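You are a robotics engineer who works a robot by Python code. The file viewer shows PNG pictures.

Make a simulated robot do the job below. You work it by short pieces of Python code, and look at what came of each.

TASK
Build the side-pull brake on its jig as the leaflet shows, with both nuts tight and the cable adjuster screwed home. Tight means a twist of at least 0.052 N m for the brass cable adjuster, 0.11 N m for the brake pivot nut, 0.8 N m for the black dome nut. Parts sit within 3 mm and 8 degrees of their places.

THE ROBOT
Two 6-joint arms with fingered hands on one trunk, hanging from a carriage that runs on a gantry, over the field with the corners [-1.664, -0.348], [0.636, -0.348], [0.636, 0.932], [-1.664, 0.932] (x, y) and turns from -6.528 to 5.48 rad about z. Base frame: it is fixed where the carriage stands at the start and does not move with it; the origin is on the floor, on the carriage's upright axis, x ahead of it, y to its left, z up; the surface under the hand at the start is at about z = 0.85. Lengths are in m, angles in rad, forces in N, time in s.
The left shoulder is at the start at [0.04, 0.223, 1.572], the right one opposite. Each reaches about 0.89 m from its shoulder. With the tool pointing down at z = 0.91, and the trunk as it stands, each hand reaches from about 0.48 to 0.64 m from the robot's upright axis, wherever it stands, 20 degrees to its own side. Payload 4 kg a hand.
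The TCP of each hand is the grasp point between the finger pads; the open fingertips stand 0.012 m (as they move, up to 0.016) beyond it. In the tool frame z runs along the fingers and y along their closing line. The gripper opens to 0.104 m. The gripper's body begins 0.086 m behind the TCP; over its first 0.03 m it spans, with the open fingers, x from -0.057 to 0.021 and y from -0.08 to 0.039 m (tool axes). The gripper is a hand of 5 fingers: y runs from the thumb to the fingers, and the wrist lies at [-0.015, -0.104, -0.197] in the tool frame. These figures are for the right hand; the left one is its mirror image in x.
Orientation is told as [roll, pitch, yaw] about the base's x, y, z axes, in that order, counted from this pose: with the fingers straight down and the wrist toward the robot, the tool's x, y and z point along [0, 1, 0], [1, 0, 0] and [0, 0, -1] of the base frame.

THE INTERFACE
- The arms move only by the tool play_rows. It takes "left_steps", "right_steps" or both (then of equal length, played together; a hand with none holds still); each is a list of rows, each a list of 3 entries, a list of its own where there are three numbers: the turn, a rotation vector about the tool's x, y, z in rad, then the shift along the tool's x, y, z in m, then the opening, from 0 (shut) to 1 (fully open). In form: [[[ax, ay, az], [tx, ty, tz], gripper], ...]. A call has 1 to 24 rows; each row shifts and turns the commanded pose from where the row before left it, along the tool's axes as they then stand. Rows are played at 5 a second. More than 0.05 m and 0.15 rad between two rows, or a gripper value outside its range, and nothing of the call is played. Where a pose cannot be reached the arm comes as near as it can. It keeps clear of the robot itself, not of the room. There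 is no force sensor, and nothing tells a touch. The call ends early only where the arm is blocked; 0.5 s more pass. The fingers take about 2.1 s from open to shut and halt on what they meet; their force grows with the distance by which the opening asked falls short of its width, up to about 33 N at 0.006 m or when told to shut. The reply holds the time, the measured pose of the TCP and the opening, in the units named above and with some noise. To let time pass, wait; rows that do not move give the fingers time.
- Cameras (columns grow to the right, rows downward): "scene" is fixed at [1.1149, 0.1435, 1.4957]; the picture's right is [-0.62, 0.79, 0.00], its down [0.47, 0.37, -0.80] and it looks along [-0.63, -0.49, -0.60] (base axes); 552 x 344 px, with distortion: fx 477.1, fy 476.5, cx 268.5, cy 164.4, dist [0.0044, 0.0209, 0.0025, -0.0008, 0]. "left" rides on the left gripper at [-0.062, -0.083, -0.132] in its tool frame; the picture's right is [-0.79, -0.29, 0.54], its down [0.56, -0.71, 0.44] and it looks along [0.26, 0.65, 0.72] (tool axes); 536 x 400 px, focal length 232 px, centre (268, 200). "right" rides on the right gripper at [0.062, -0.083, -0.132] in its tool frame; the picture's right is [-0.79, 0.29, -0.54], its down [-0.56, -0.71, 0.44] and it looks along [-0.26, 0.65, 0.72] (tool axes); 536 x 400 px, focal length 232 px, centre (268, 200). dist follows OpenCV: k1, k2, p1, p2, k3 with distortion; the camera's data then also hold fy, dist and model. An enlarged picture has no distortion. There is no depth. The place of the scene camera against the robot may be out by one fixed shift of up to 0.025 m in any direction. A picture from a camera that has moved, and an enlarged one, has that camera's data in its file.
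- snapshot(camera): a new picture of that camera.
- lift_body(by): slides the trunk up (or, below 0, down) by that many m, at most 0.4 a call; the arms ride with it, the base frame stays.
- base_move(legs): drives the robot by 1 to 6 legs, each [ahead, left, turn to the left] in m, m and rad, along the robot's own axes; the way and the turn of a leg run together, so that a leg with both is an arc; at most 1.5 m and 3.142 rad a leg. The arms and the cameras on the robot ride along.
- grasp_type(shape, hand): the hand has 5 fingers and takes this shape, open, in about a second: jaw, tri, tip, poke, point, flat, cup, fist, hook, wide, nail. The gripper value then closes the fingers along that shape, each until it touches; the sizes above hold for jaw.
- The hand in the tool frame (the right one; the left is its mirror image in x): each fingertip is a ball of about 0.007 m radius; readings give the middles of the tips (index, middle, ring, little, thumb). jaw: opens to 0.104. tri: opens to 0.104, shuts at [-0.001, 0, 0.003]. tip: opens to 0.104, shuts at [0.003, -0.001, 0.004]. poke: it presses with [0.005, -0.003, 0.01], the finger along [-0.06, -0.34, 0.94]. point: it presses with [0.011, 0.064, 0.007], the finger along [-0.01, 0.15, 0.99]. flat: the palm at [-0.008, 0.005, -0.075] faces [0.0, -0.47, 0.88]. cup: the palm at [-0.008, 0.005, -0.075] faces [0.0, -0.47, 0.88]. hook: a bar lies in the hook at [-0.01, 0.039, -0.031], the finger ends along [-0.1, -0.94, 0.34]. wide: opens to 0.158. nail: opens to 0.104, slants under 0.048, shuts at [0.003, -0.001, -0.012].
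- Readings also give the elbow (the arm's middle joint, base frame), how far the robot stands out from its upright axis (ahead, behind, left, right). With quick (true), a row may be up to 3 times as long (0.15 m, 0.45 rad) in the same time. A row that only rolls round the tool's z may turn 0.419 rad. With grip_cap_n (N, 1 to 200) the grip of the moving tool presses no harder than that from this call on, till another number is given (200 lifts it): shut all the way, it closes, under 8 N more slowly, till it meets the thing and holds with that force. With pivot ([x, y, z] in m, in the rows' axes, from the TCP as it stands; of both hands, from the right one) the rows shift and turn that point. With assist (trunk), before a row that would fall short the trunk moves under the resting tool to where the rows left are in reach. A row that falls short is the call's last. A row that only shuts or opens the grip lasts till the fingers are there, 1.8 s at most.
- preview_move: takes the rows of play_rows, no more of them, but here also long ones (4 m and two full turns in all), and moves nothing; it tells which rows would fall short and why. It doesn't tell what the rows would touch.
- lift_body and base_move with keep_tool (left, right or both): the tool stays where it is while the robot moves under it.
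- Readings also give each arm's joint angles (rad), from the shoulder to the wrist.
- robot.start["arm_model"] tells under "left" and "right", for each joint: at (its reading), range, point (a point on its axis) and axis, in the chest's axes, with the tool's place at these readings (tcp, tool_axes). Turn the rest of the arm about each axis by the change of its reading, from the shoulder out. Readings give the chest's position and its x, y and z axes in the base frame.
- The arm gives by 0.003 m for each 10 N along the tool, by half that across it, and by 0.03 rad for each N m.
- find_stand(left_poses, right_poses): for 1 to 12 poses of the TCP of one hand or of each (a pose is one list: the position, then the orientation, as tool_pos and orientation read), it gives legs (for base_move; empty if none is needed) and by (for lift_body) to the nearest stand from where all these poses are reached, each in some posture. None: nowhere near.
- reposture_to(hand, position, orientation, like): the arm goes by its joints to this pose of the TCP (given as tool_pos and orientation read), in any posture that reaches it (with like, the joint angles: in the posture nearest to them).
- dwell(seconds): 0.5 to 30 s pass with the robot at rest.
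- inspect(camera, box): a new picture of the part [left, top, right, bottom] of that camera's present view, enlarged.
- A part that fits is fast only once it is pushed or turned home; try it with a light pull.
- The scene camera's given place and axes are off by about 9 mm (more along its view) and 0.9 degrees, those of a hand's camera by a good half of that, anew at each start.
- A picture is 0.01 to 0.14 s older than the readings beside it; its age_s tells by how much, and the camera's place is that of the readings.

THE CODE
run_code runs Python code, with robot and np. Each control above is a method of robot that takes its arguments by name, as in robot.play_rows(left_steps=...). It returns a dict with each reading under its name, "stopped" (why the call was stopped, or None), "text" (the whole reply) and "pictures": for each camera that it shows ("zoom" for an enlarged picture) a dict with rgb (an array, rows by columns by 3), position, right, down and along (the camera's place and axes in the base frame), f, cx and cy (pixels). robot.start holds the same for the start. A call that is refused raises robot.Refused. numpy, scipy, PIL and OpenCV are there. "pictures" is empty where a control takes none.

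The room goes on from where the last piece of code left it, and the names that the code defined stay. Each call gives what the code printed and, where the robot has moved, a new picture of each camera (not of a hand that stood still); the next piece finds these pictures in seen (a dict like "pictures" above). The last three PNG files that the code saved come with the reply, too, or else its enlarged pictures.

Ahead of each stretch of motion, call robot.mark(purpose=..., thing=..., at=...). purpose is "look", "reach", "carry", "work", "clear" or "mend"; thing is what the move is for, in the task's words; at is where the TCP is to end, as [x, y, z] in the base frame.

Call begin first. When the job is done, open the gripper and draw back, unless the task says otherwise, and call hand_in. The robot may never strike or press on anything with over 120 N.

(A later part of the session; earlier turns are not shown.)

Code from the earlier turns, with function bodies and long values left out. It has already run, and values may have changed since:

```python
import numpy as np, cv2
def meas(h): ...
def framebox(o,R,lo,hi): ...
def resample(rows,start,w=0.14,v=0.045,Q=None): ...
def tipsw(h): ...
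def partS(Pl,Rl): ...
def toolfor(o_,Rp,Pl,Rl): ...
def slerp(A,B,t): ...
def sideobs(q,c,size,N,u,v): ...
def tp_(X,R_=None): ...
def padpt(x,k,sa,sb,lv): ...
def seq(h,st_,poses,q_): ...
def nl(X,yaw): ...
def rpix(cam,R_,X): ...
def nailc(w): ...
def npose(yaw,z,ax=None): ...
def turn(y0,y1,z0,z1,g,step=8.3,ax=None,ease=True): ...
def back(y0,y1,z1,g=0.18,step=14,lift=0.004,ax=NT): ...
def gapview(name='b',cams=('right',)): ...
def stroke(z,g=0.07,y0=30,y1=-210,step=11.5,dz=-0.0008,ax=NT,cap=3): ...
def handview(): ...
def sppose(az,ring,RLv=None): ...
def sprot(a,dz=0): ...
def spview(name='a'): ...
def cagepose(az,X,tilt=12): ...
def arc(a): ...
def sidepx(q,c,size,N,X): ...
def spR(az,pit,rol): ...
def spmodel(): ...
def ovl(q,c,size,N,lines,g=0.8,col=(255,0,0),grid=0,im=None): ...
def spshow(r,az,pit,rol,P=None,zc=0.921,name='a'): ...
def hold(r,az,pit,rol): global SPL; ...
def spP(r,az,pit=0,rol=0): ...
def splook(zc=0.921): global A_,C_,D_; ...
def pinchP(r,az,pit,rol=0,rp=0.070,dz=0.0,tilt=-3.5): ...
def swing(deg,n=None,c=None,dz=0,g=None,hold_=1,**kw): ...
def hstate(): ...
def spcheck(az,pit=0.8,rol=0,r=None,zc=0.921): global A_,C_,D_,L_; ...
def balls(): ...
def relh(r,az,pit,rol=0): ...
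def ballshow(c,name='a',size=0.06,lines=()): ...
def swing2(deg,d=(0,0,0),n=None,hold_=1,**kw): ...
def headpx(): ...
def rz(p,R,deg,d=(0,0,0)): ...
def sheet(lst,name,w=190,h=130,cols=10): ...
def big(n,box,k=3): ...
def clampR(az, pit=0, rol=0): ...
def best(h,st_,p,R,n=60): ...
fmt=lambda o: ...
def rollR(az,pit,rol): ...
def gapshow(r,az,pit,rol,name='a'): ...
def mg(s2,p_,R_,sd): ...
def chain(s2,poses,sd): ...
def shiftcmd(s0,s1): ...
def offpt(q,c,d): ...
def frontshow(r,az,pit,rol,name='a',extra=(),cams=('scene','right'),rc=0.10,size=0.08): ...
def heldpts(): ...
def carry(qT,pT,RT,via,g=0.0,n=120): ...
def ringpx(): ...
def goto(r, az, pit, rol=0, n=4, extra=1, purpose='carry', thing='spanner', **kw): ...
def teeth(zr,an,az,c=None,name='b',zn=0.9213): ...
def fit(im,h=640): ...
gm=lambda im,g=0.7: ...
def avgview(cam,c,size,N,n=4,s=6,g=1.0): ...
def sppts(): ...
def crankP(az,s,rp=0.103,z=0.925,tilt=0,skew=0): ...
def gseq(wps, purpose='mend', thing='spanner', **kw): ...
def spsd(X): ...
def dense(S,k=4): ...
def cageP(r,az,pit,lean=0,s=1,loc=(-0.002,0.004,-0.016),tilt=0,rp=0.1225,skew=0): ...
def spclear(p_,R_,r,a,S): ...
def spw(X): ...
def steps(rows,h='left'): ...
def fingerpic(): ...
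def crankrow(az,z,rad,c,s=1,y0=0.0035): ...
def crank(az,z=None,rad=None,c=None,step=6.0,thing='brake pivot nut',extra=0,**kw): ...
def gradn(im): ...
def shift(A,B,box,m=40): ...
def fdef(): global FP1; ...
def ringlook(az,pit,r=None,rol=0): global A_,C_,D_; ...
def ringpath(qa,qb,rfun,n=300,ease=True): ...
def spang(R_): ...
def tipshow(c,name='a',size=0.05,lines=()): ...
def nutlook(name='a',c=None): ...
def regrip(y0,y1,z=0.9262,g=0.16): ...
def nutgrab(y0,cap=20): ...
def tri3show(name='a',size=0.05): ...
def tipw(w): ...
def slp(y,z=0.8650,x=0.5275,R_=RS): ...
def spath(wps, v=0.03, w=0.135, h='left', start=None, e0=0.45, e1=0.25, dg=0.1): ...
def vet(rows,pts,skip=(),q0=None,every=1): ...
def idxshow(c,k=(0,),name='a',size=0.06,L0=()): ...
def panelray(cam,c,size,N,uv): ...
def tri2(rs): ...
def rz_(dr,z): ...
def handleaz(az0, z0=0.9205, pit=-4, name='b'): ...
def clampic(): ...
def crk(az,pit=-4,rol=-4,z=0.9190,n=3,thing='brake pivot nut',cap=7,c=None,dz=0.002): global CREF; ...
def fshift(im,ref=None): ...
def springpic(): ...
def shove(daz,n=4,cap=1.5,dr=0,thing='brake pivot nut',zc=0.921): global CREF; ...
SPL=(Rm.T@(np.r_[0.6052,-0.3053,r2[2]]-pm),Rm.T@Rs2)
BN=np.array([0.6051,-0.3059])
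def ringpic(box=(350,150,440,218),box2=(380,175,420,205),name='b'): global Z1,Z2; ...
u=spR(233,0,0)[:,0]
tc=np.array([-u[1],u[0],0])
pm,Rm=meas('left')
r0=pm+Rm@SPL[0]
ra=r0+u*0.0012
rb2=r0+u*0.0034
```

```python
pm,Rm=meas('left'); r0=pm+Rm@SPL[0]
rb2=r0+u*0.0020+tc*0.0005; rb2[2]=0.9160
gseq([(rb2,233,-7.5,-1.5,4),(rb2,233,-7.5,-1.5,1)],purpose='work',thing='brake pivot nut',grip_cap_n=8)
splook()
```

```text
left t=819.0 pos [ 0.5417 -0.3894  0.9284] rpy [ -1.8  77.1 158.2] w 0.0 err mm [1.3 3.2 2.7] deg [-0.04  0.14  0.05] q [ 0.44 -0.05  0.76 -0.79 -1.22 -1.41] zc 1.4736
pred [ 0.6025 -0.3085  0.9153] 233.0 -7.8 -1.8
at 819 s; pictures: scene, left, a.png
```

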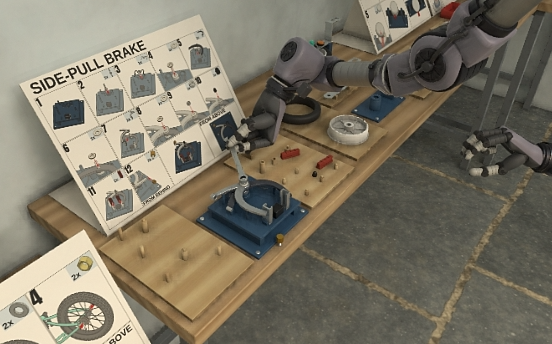

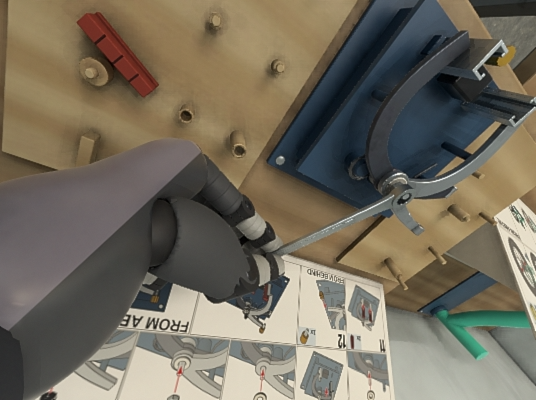

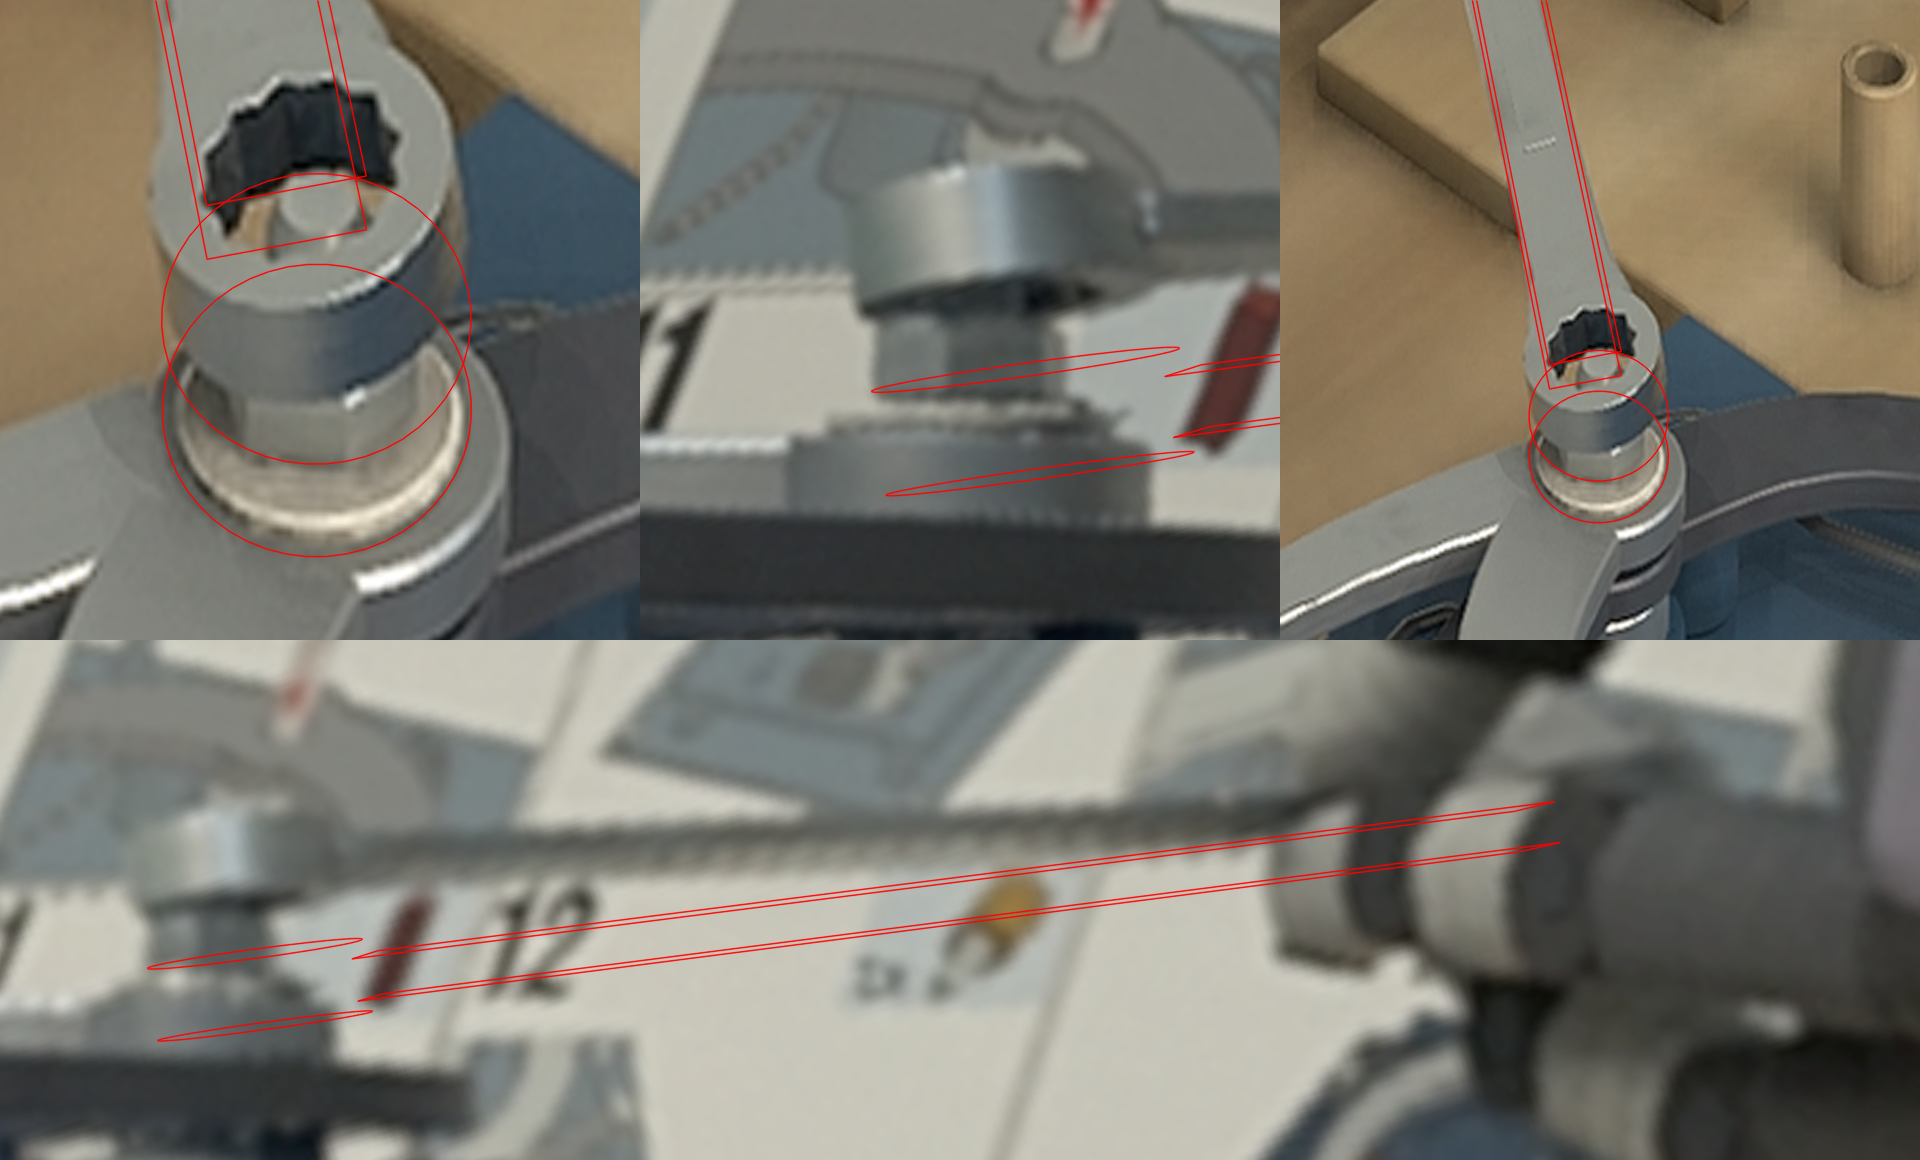

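```python
pm,Rm=meas('left'); r0=pm+Rm@SPL[0]
rb2=r0-u*0.0026-tc*0.0009; rb2[2]=0.9160
gseq([(rb2,234,-10,-1,4),(rb2,234,-10,-1,1)],purpose='work',thing='brake pivot nut',grip_cap_n=8)
splook()
```

```text
left t=820.3 pos [ 0.5457 -0.387   0.9322] rpy [  8.7  77.  169.5] w 0.0 err mm [2.6 3.7 1.7] deg [-0.01  0.13  0.05] q [ 0.41 -0.04  0.82 -0.79 -1.23 -1.4 ] zc 1.4736
pred [ 0.6047 -0.3055  0.9152] 234.0 -10.0 -1.0
at 820 s; pictures: scene, left, a.png
```

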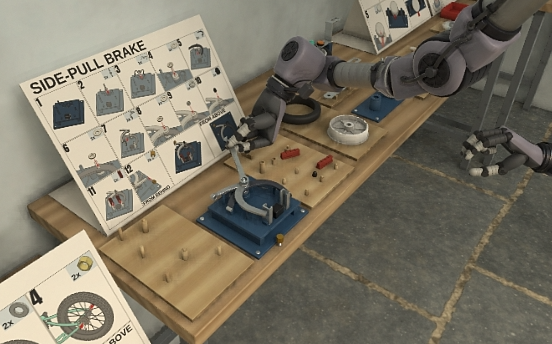

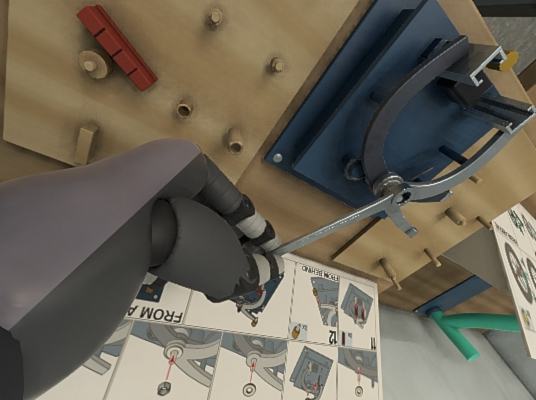

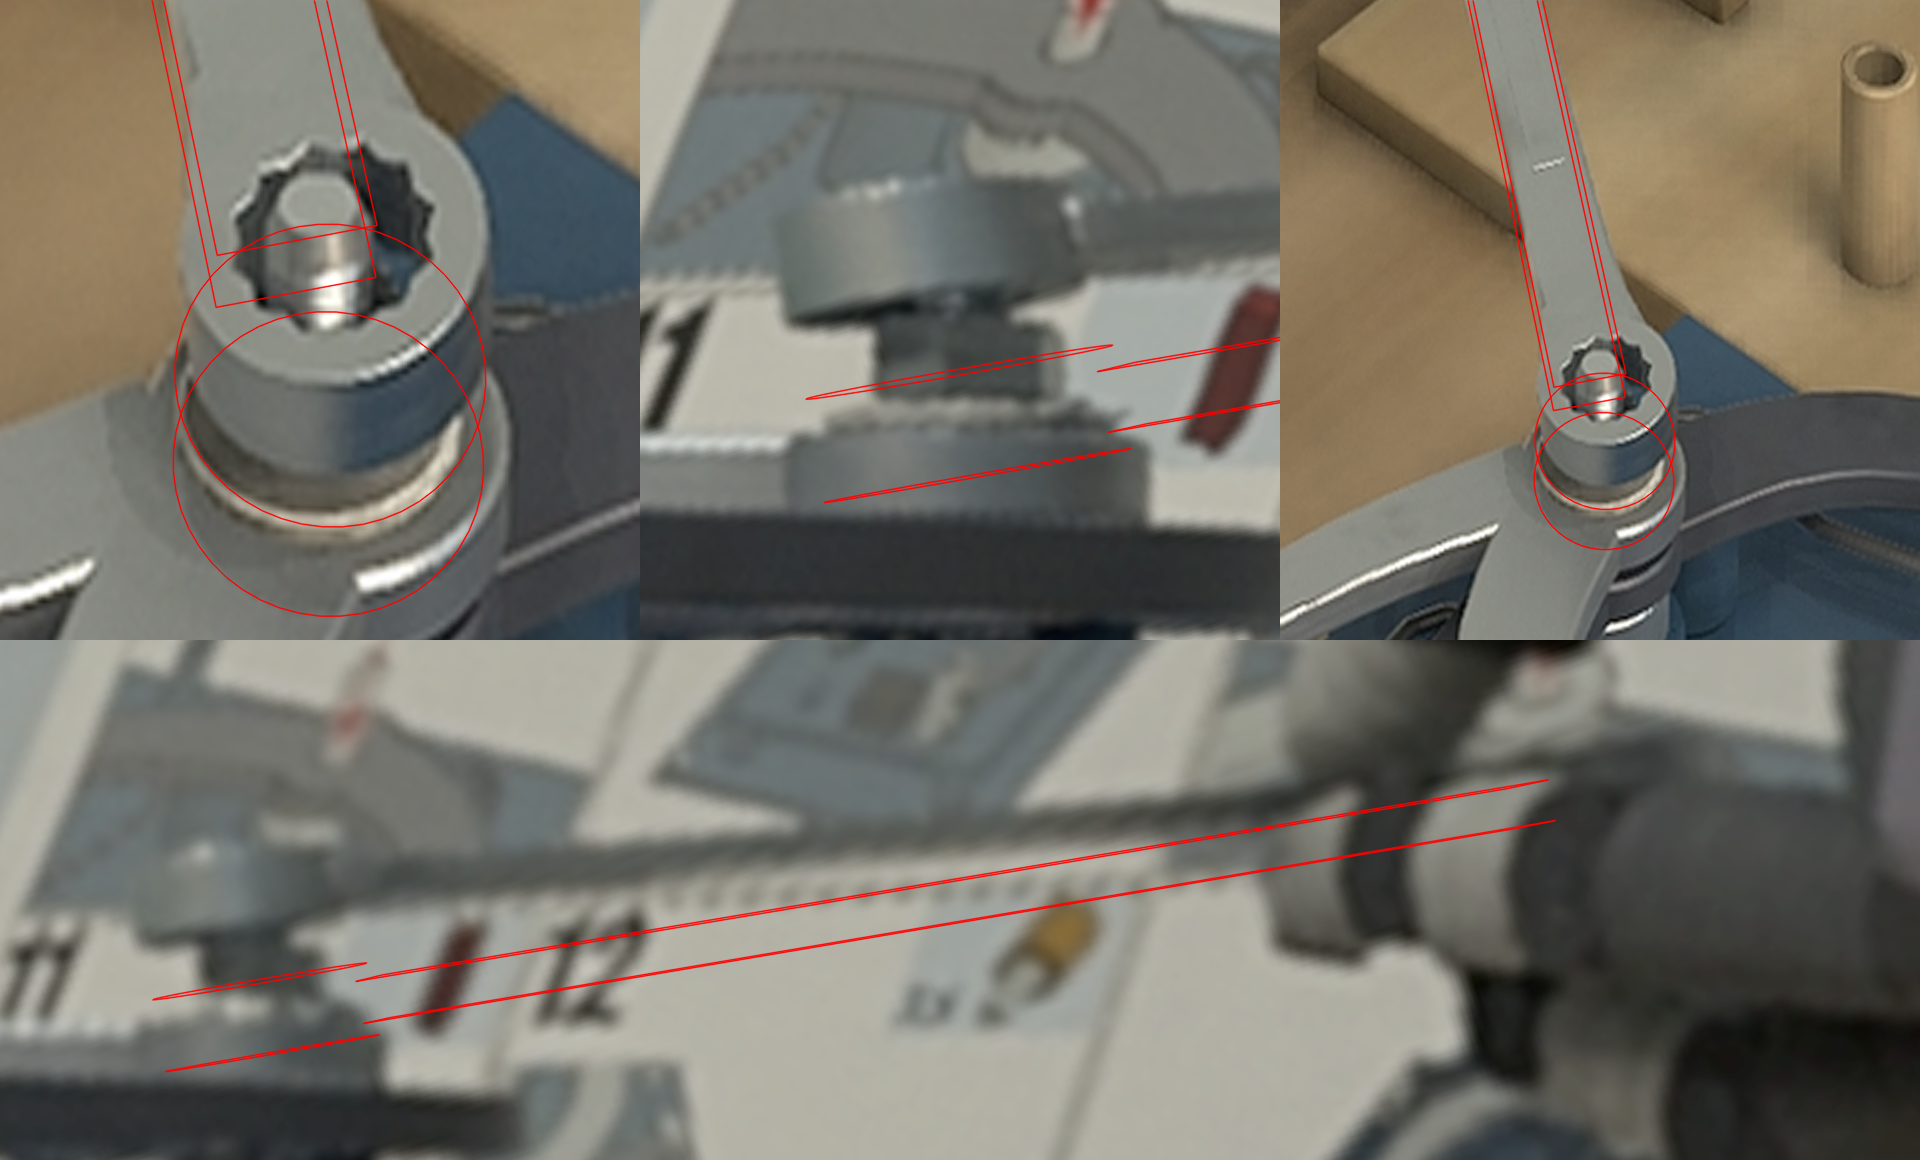

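```python
pm,Rm=meas('left'); r0=pm+Rm@SPL[0]
ra=r0+u*0.0006+tc*0.0005; ra[2]=0.9152
rb2=r0+u*0.0027+tc*0.0006; rb2[2]=0.9145
gseq([(ra,234,-11,-1,2),(rb2,234,-11.5,-1,5),(rb2,234,-11.5,-1,1)],purpose='work',thing='brake pivot nut',grip_cap_n=8)
splook()
```

```text
left t=822.0 pos [ 0.5451 -0.3903  0.9347] rpy [ 14.   76.4 174.7] w 0.0 err mm [2.8 2.5 2. ] deg [ 0.12 -0.    0.13] q [ 0.41 -0.04  0.83 -0.78 -1.22 -1.39] zc 1.4736
pred [ 0.6037 -0.3091  0.9153] 234.1 -11.3 -1.0
at 822 s; pictures: scene, left, a.png
```

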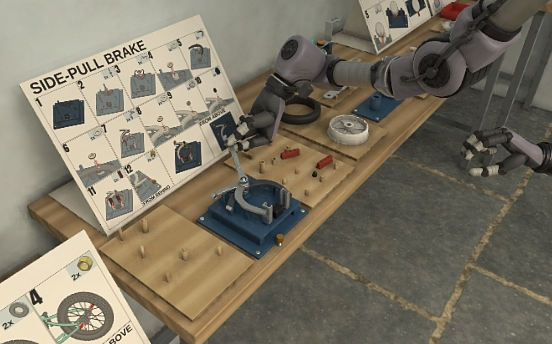

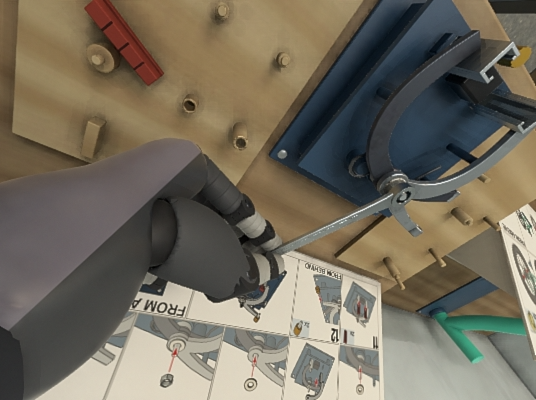

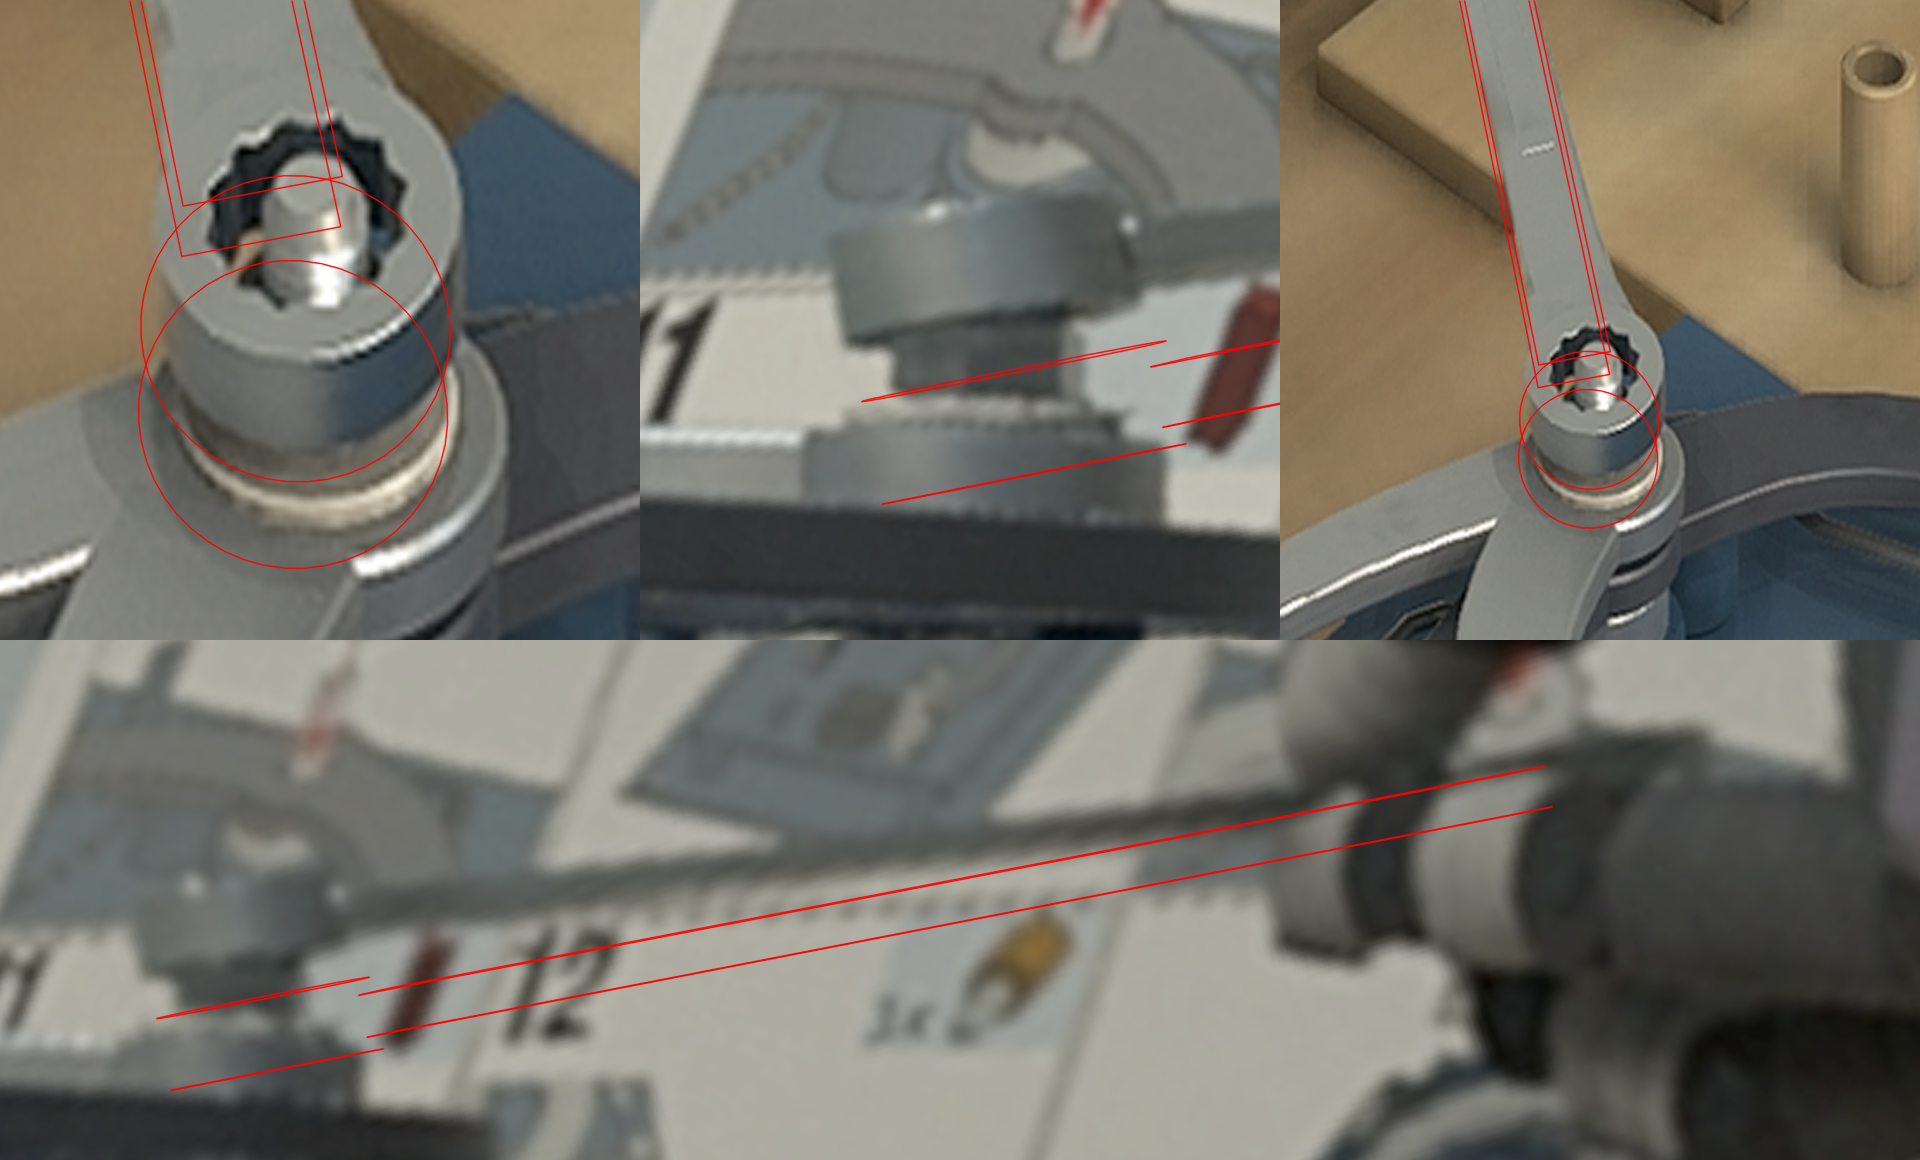

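```python
pm,Rm=meas('left'); r0=pm+Rm@SPL[0]
ra=r0-u*0.0011-tc*0.0003; ra[2]=0.9145
gseq([(ra,234,-9,-1,2),(ra,232,-8,-1,2),(ra,232,-8,-1,1)],purpose='work',thing='brake pivot nut',grip_cap_n=8)
splook()
```

```text
left t=823.2 pos [ 0.5419 -0.3862  0.928 ] rpy [  0.6  77.7 159.8] w 0.0 err mm [2.8 3.9 2.2] deg [0.09 0.07 0.38] q [ 0.42 -0.05  0.78 -0.81 -1.22 -1.41] zc 1.4736
pred [ 0.6037 -0.3062  0.9143] 232.3 -8.1 -1.0
at 823 s; pictures: scene, left, a.png
```

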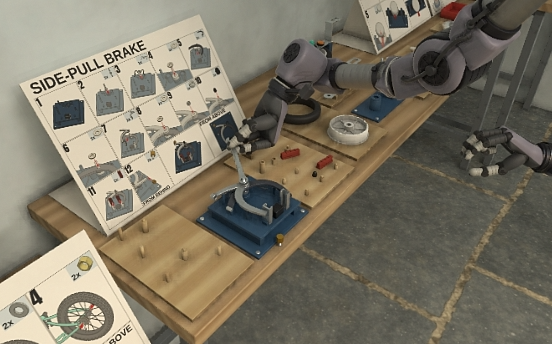

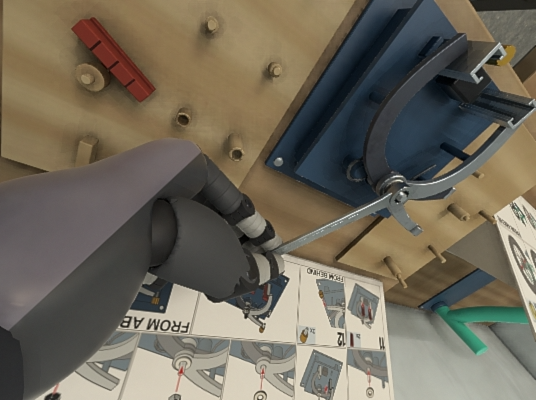

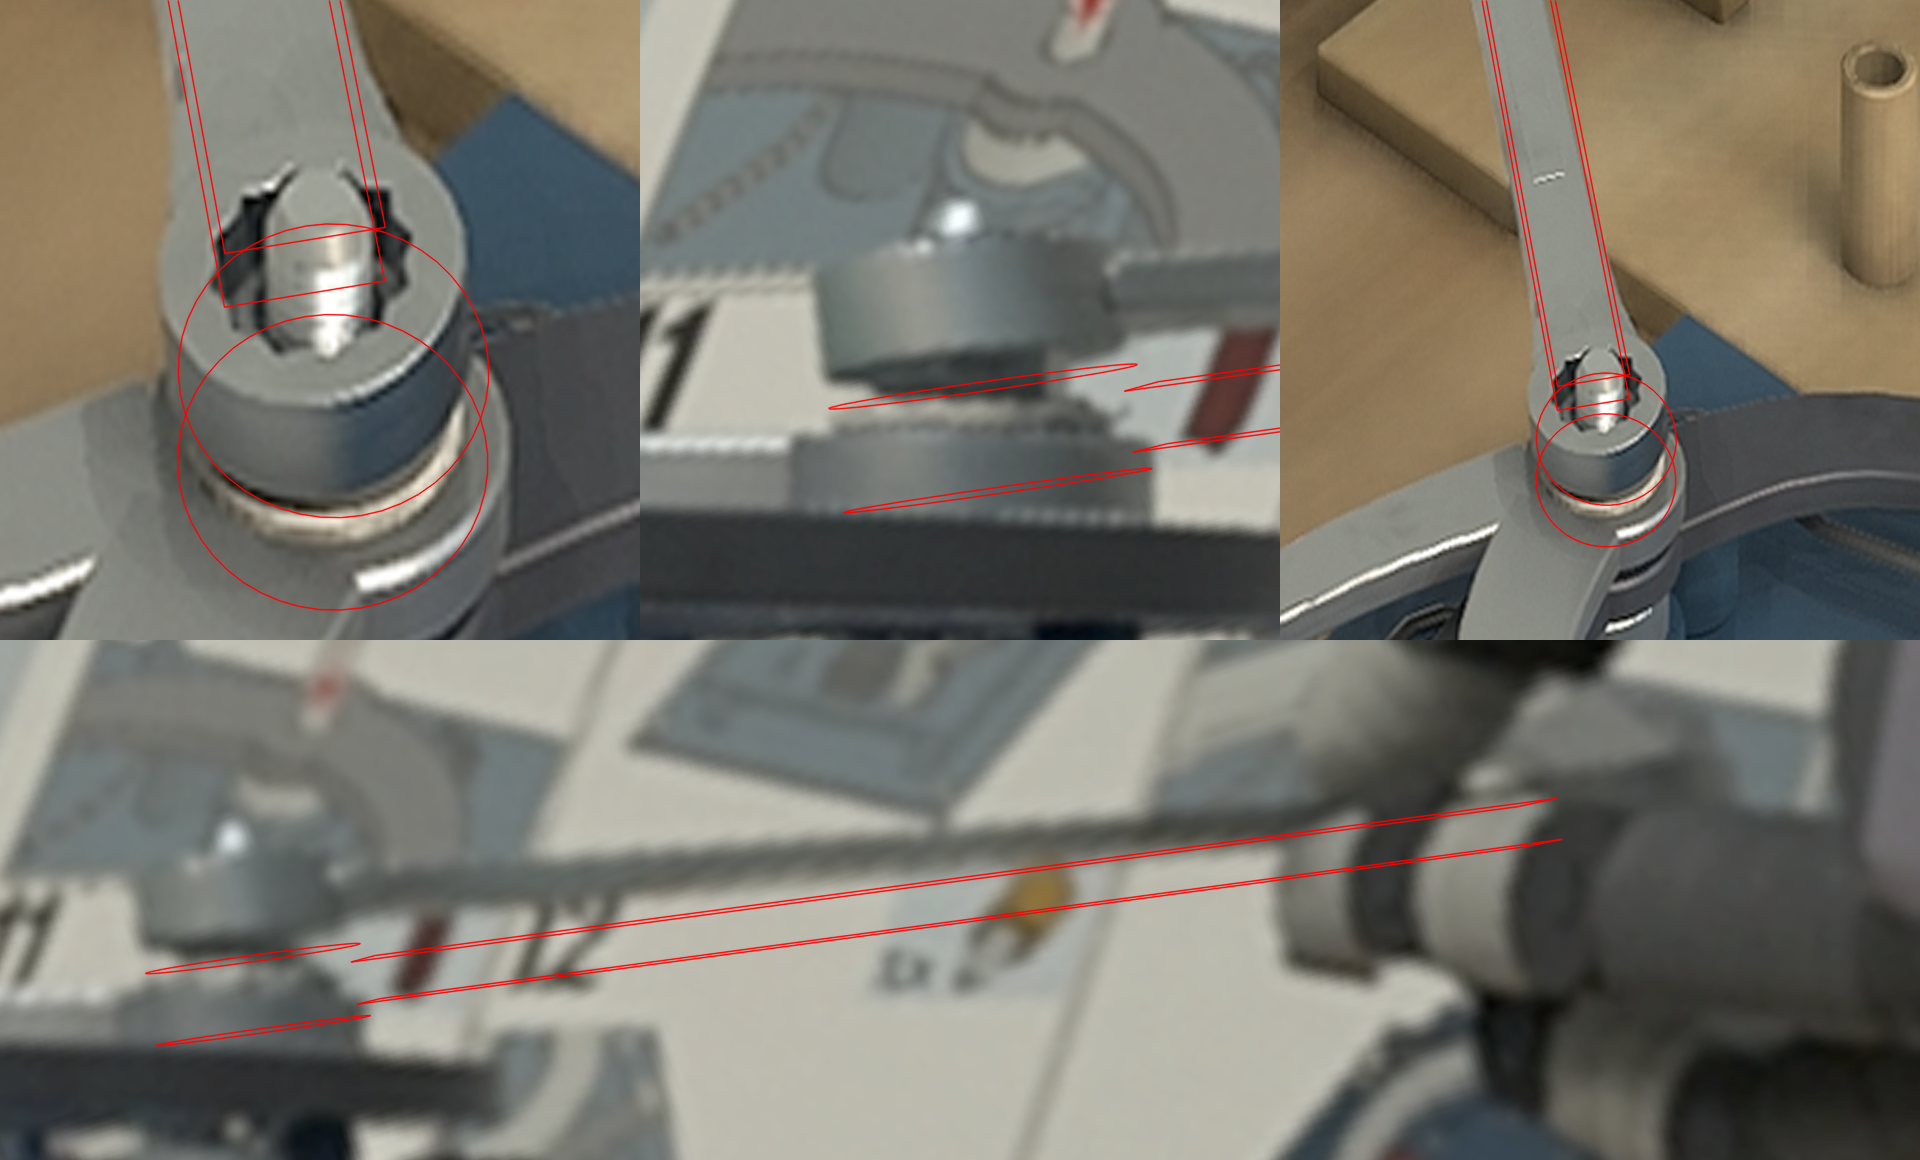

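```python
hold((0.6051,-0.3059,0.9143),232.8,-8.1,-1.0)
crk(226,pit=-7,rol=-1,z=0.9155,n=2,cap=1.5,c=BN+[0.0002,-0.0002],dz=0.006)
CREF=clampic()
crk(205,pit=-4.5,rol=0.5,z=0.9160,n=5,cap=1.5,c=BN+[0.0002,-0.0004],dz=0.005)
print(fshift(clampic()))
```

```text
left t=824.2 pos [ 0.532  -0.3773  0.9262] rpy [ -3.8  78.  148.8] w 0.0 err mm [2.3 4.7 1.2] deg [-0.05  0.08  0.46] q [ 0.33 -0.07  0.91 -0.83 -1.18 -1.53] zc 1.4736
pred [ 0.6044 -0.3049  0.9142] 226.1 -7.1 -0.9
arm lag rad/tan/z [-5.  -1.6  1.2] [[-0.0059, 0.0032, 0.0045], [0.0098, 0.003, 0.0037], [-0.0003, -0.0118, 0.0027]]
left t=825.9 pos [ 0.5115 -0.349   0.9231] rpy [-16.1  80.  115.7] w 0.0 err mm [4.  2.7 1.2] deg [-0.34  0.02  0.32] q [ 0.07 -0.1   1.22 -0.89 -0.98 -1.85] zc 1.4736
pred [ 0.6056 -0.3074  0.9157] 204.8 -4.6 0.8
arm lag rad/tan/z [-4.7 -0.8  1.2] [[-0.0058, 0.0045, 0.0048], [0.0095, 0.0036, 0.0041], [0.0004, -0.011, 0.0031]]
[[-0.8, -15.3], [-3.3, -8.8], [-0.1, -11.0], [-0.1, -16.2]]
at 826 s; pictures: scene, left, a.png, b.png
```

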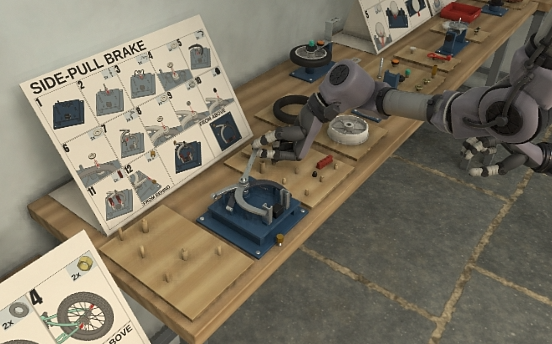

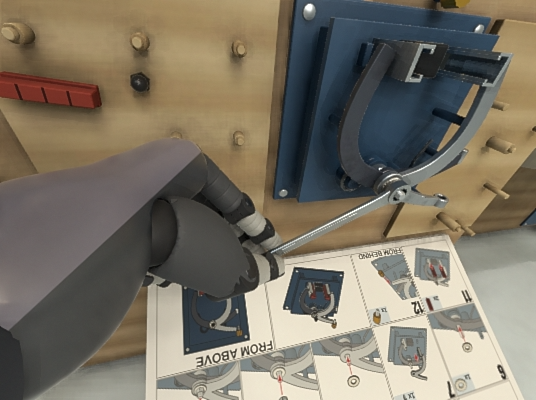

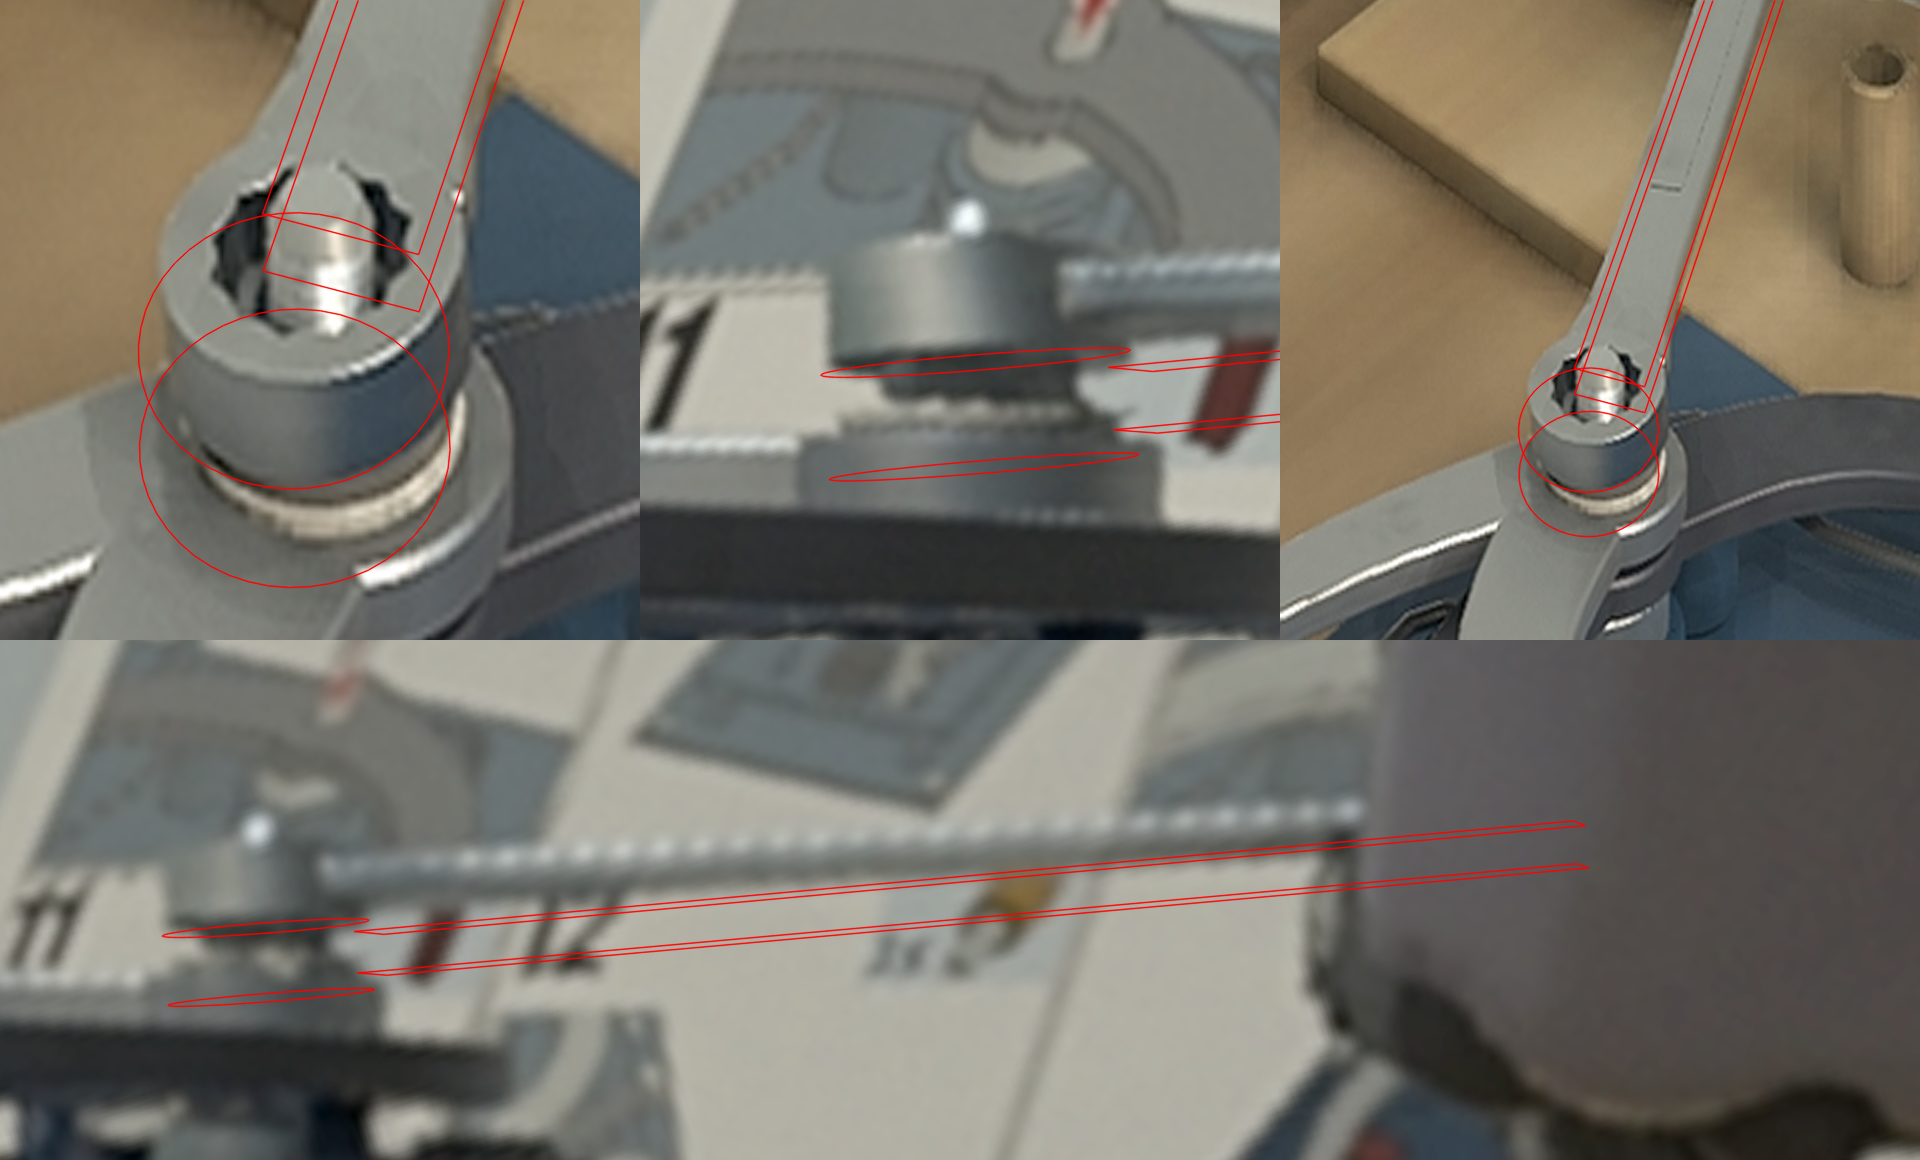

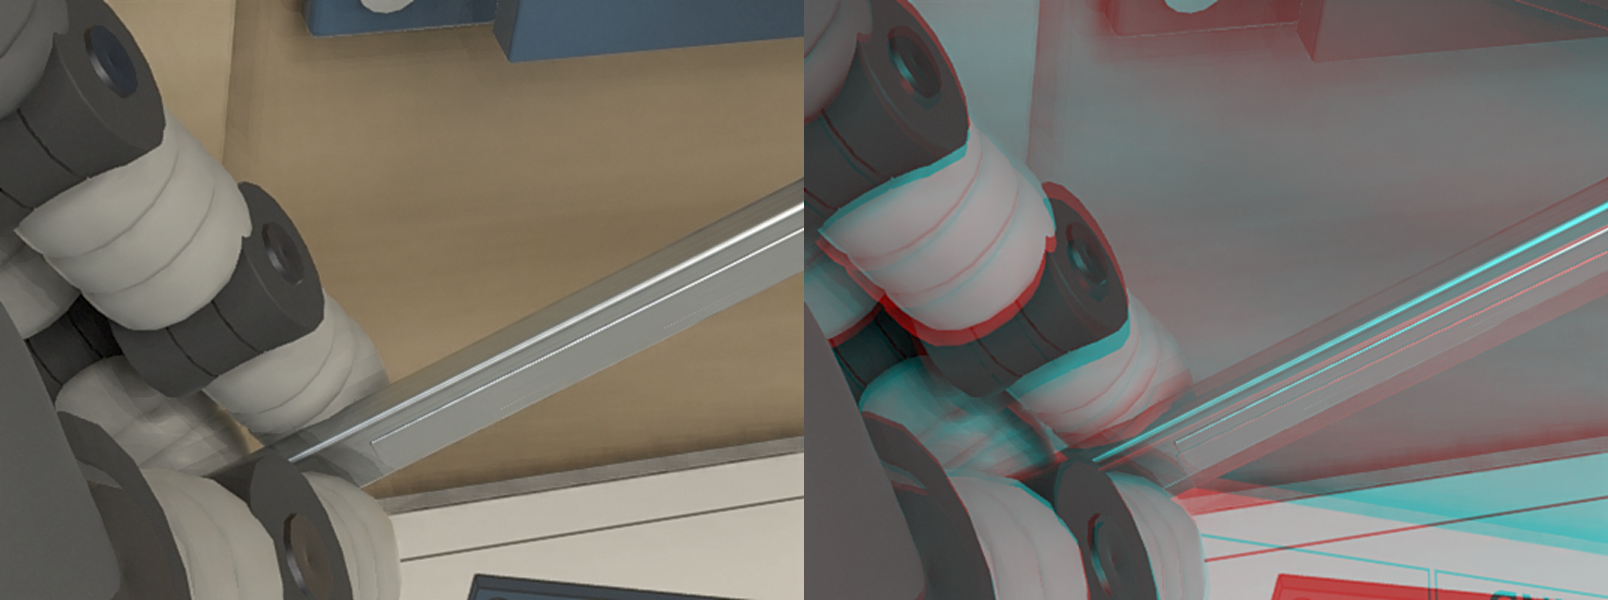

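```python
CREF=clampic()
crk(186,pit=-3,rol=1,z=0.9165,n=4,cap=1.5,c=BN+[0.0006,-0.0008],dz=0.005)
print(fshift(clampic()))
```

```text
left t=827.1 pos [ 0.5017 -0.3149  0.923 ] rpy [-25.4  80.1  87.7] w 0.0 err mm [3.2 2.1 3.4] deg [-0.33  0.09  0.36] q [-0.15 -0.09  1.45 -0.78 -0.78 -2.19] zc 1.4736
pred [ 0.6043 -0.3058  0.9186] 186.0 -3.0 1.0
arm lag rad/tan/z [-3.4 -1.7  3.4] [[-0.0058, 0.0045, 0.0048], [0.0095, 0.0036, 0.0041], [0.0004, -0.011, 0.0031]]
[[-0.2, -0.0], [3.5, -1.2], [0.1, 0.0], [-0.0, 1.7]]
at 827 s; pictures: scene, left, a.png, b.png
```

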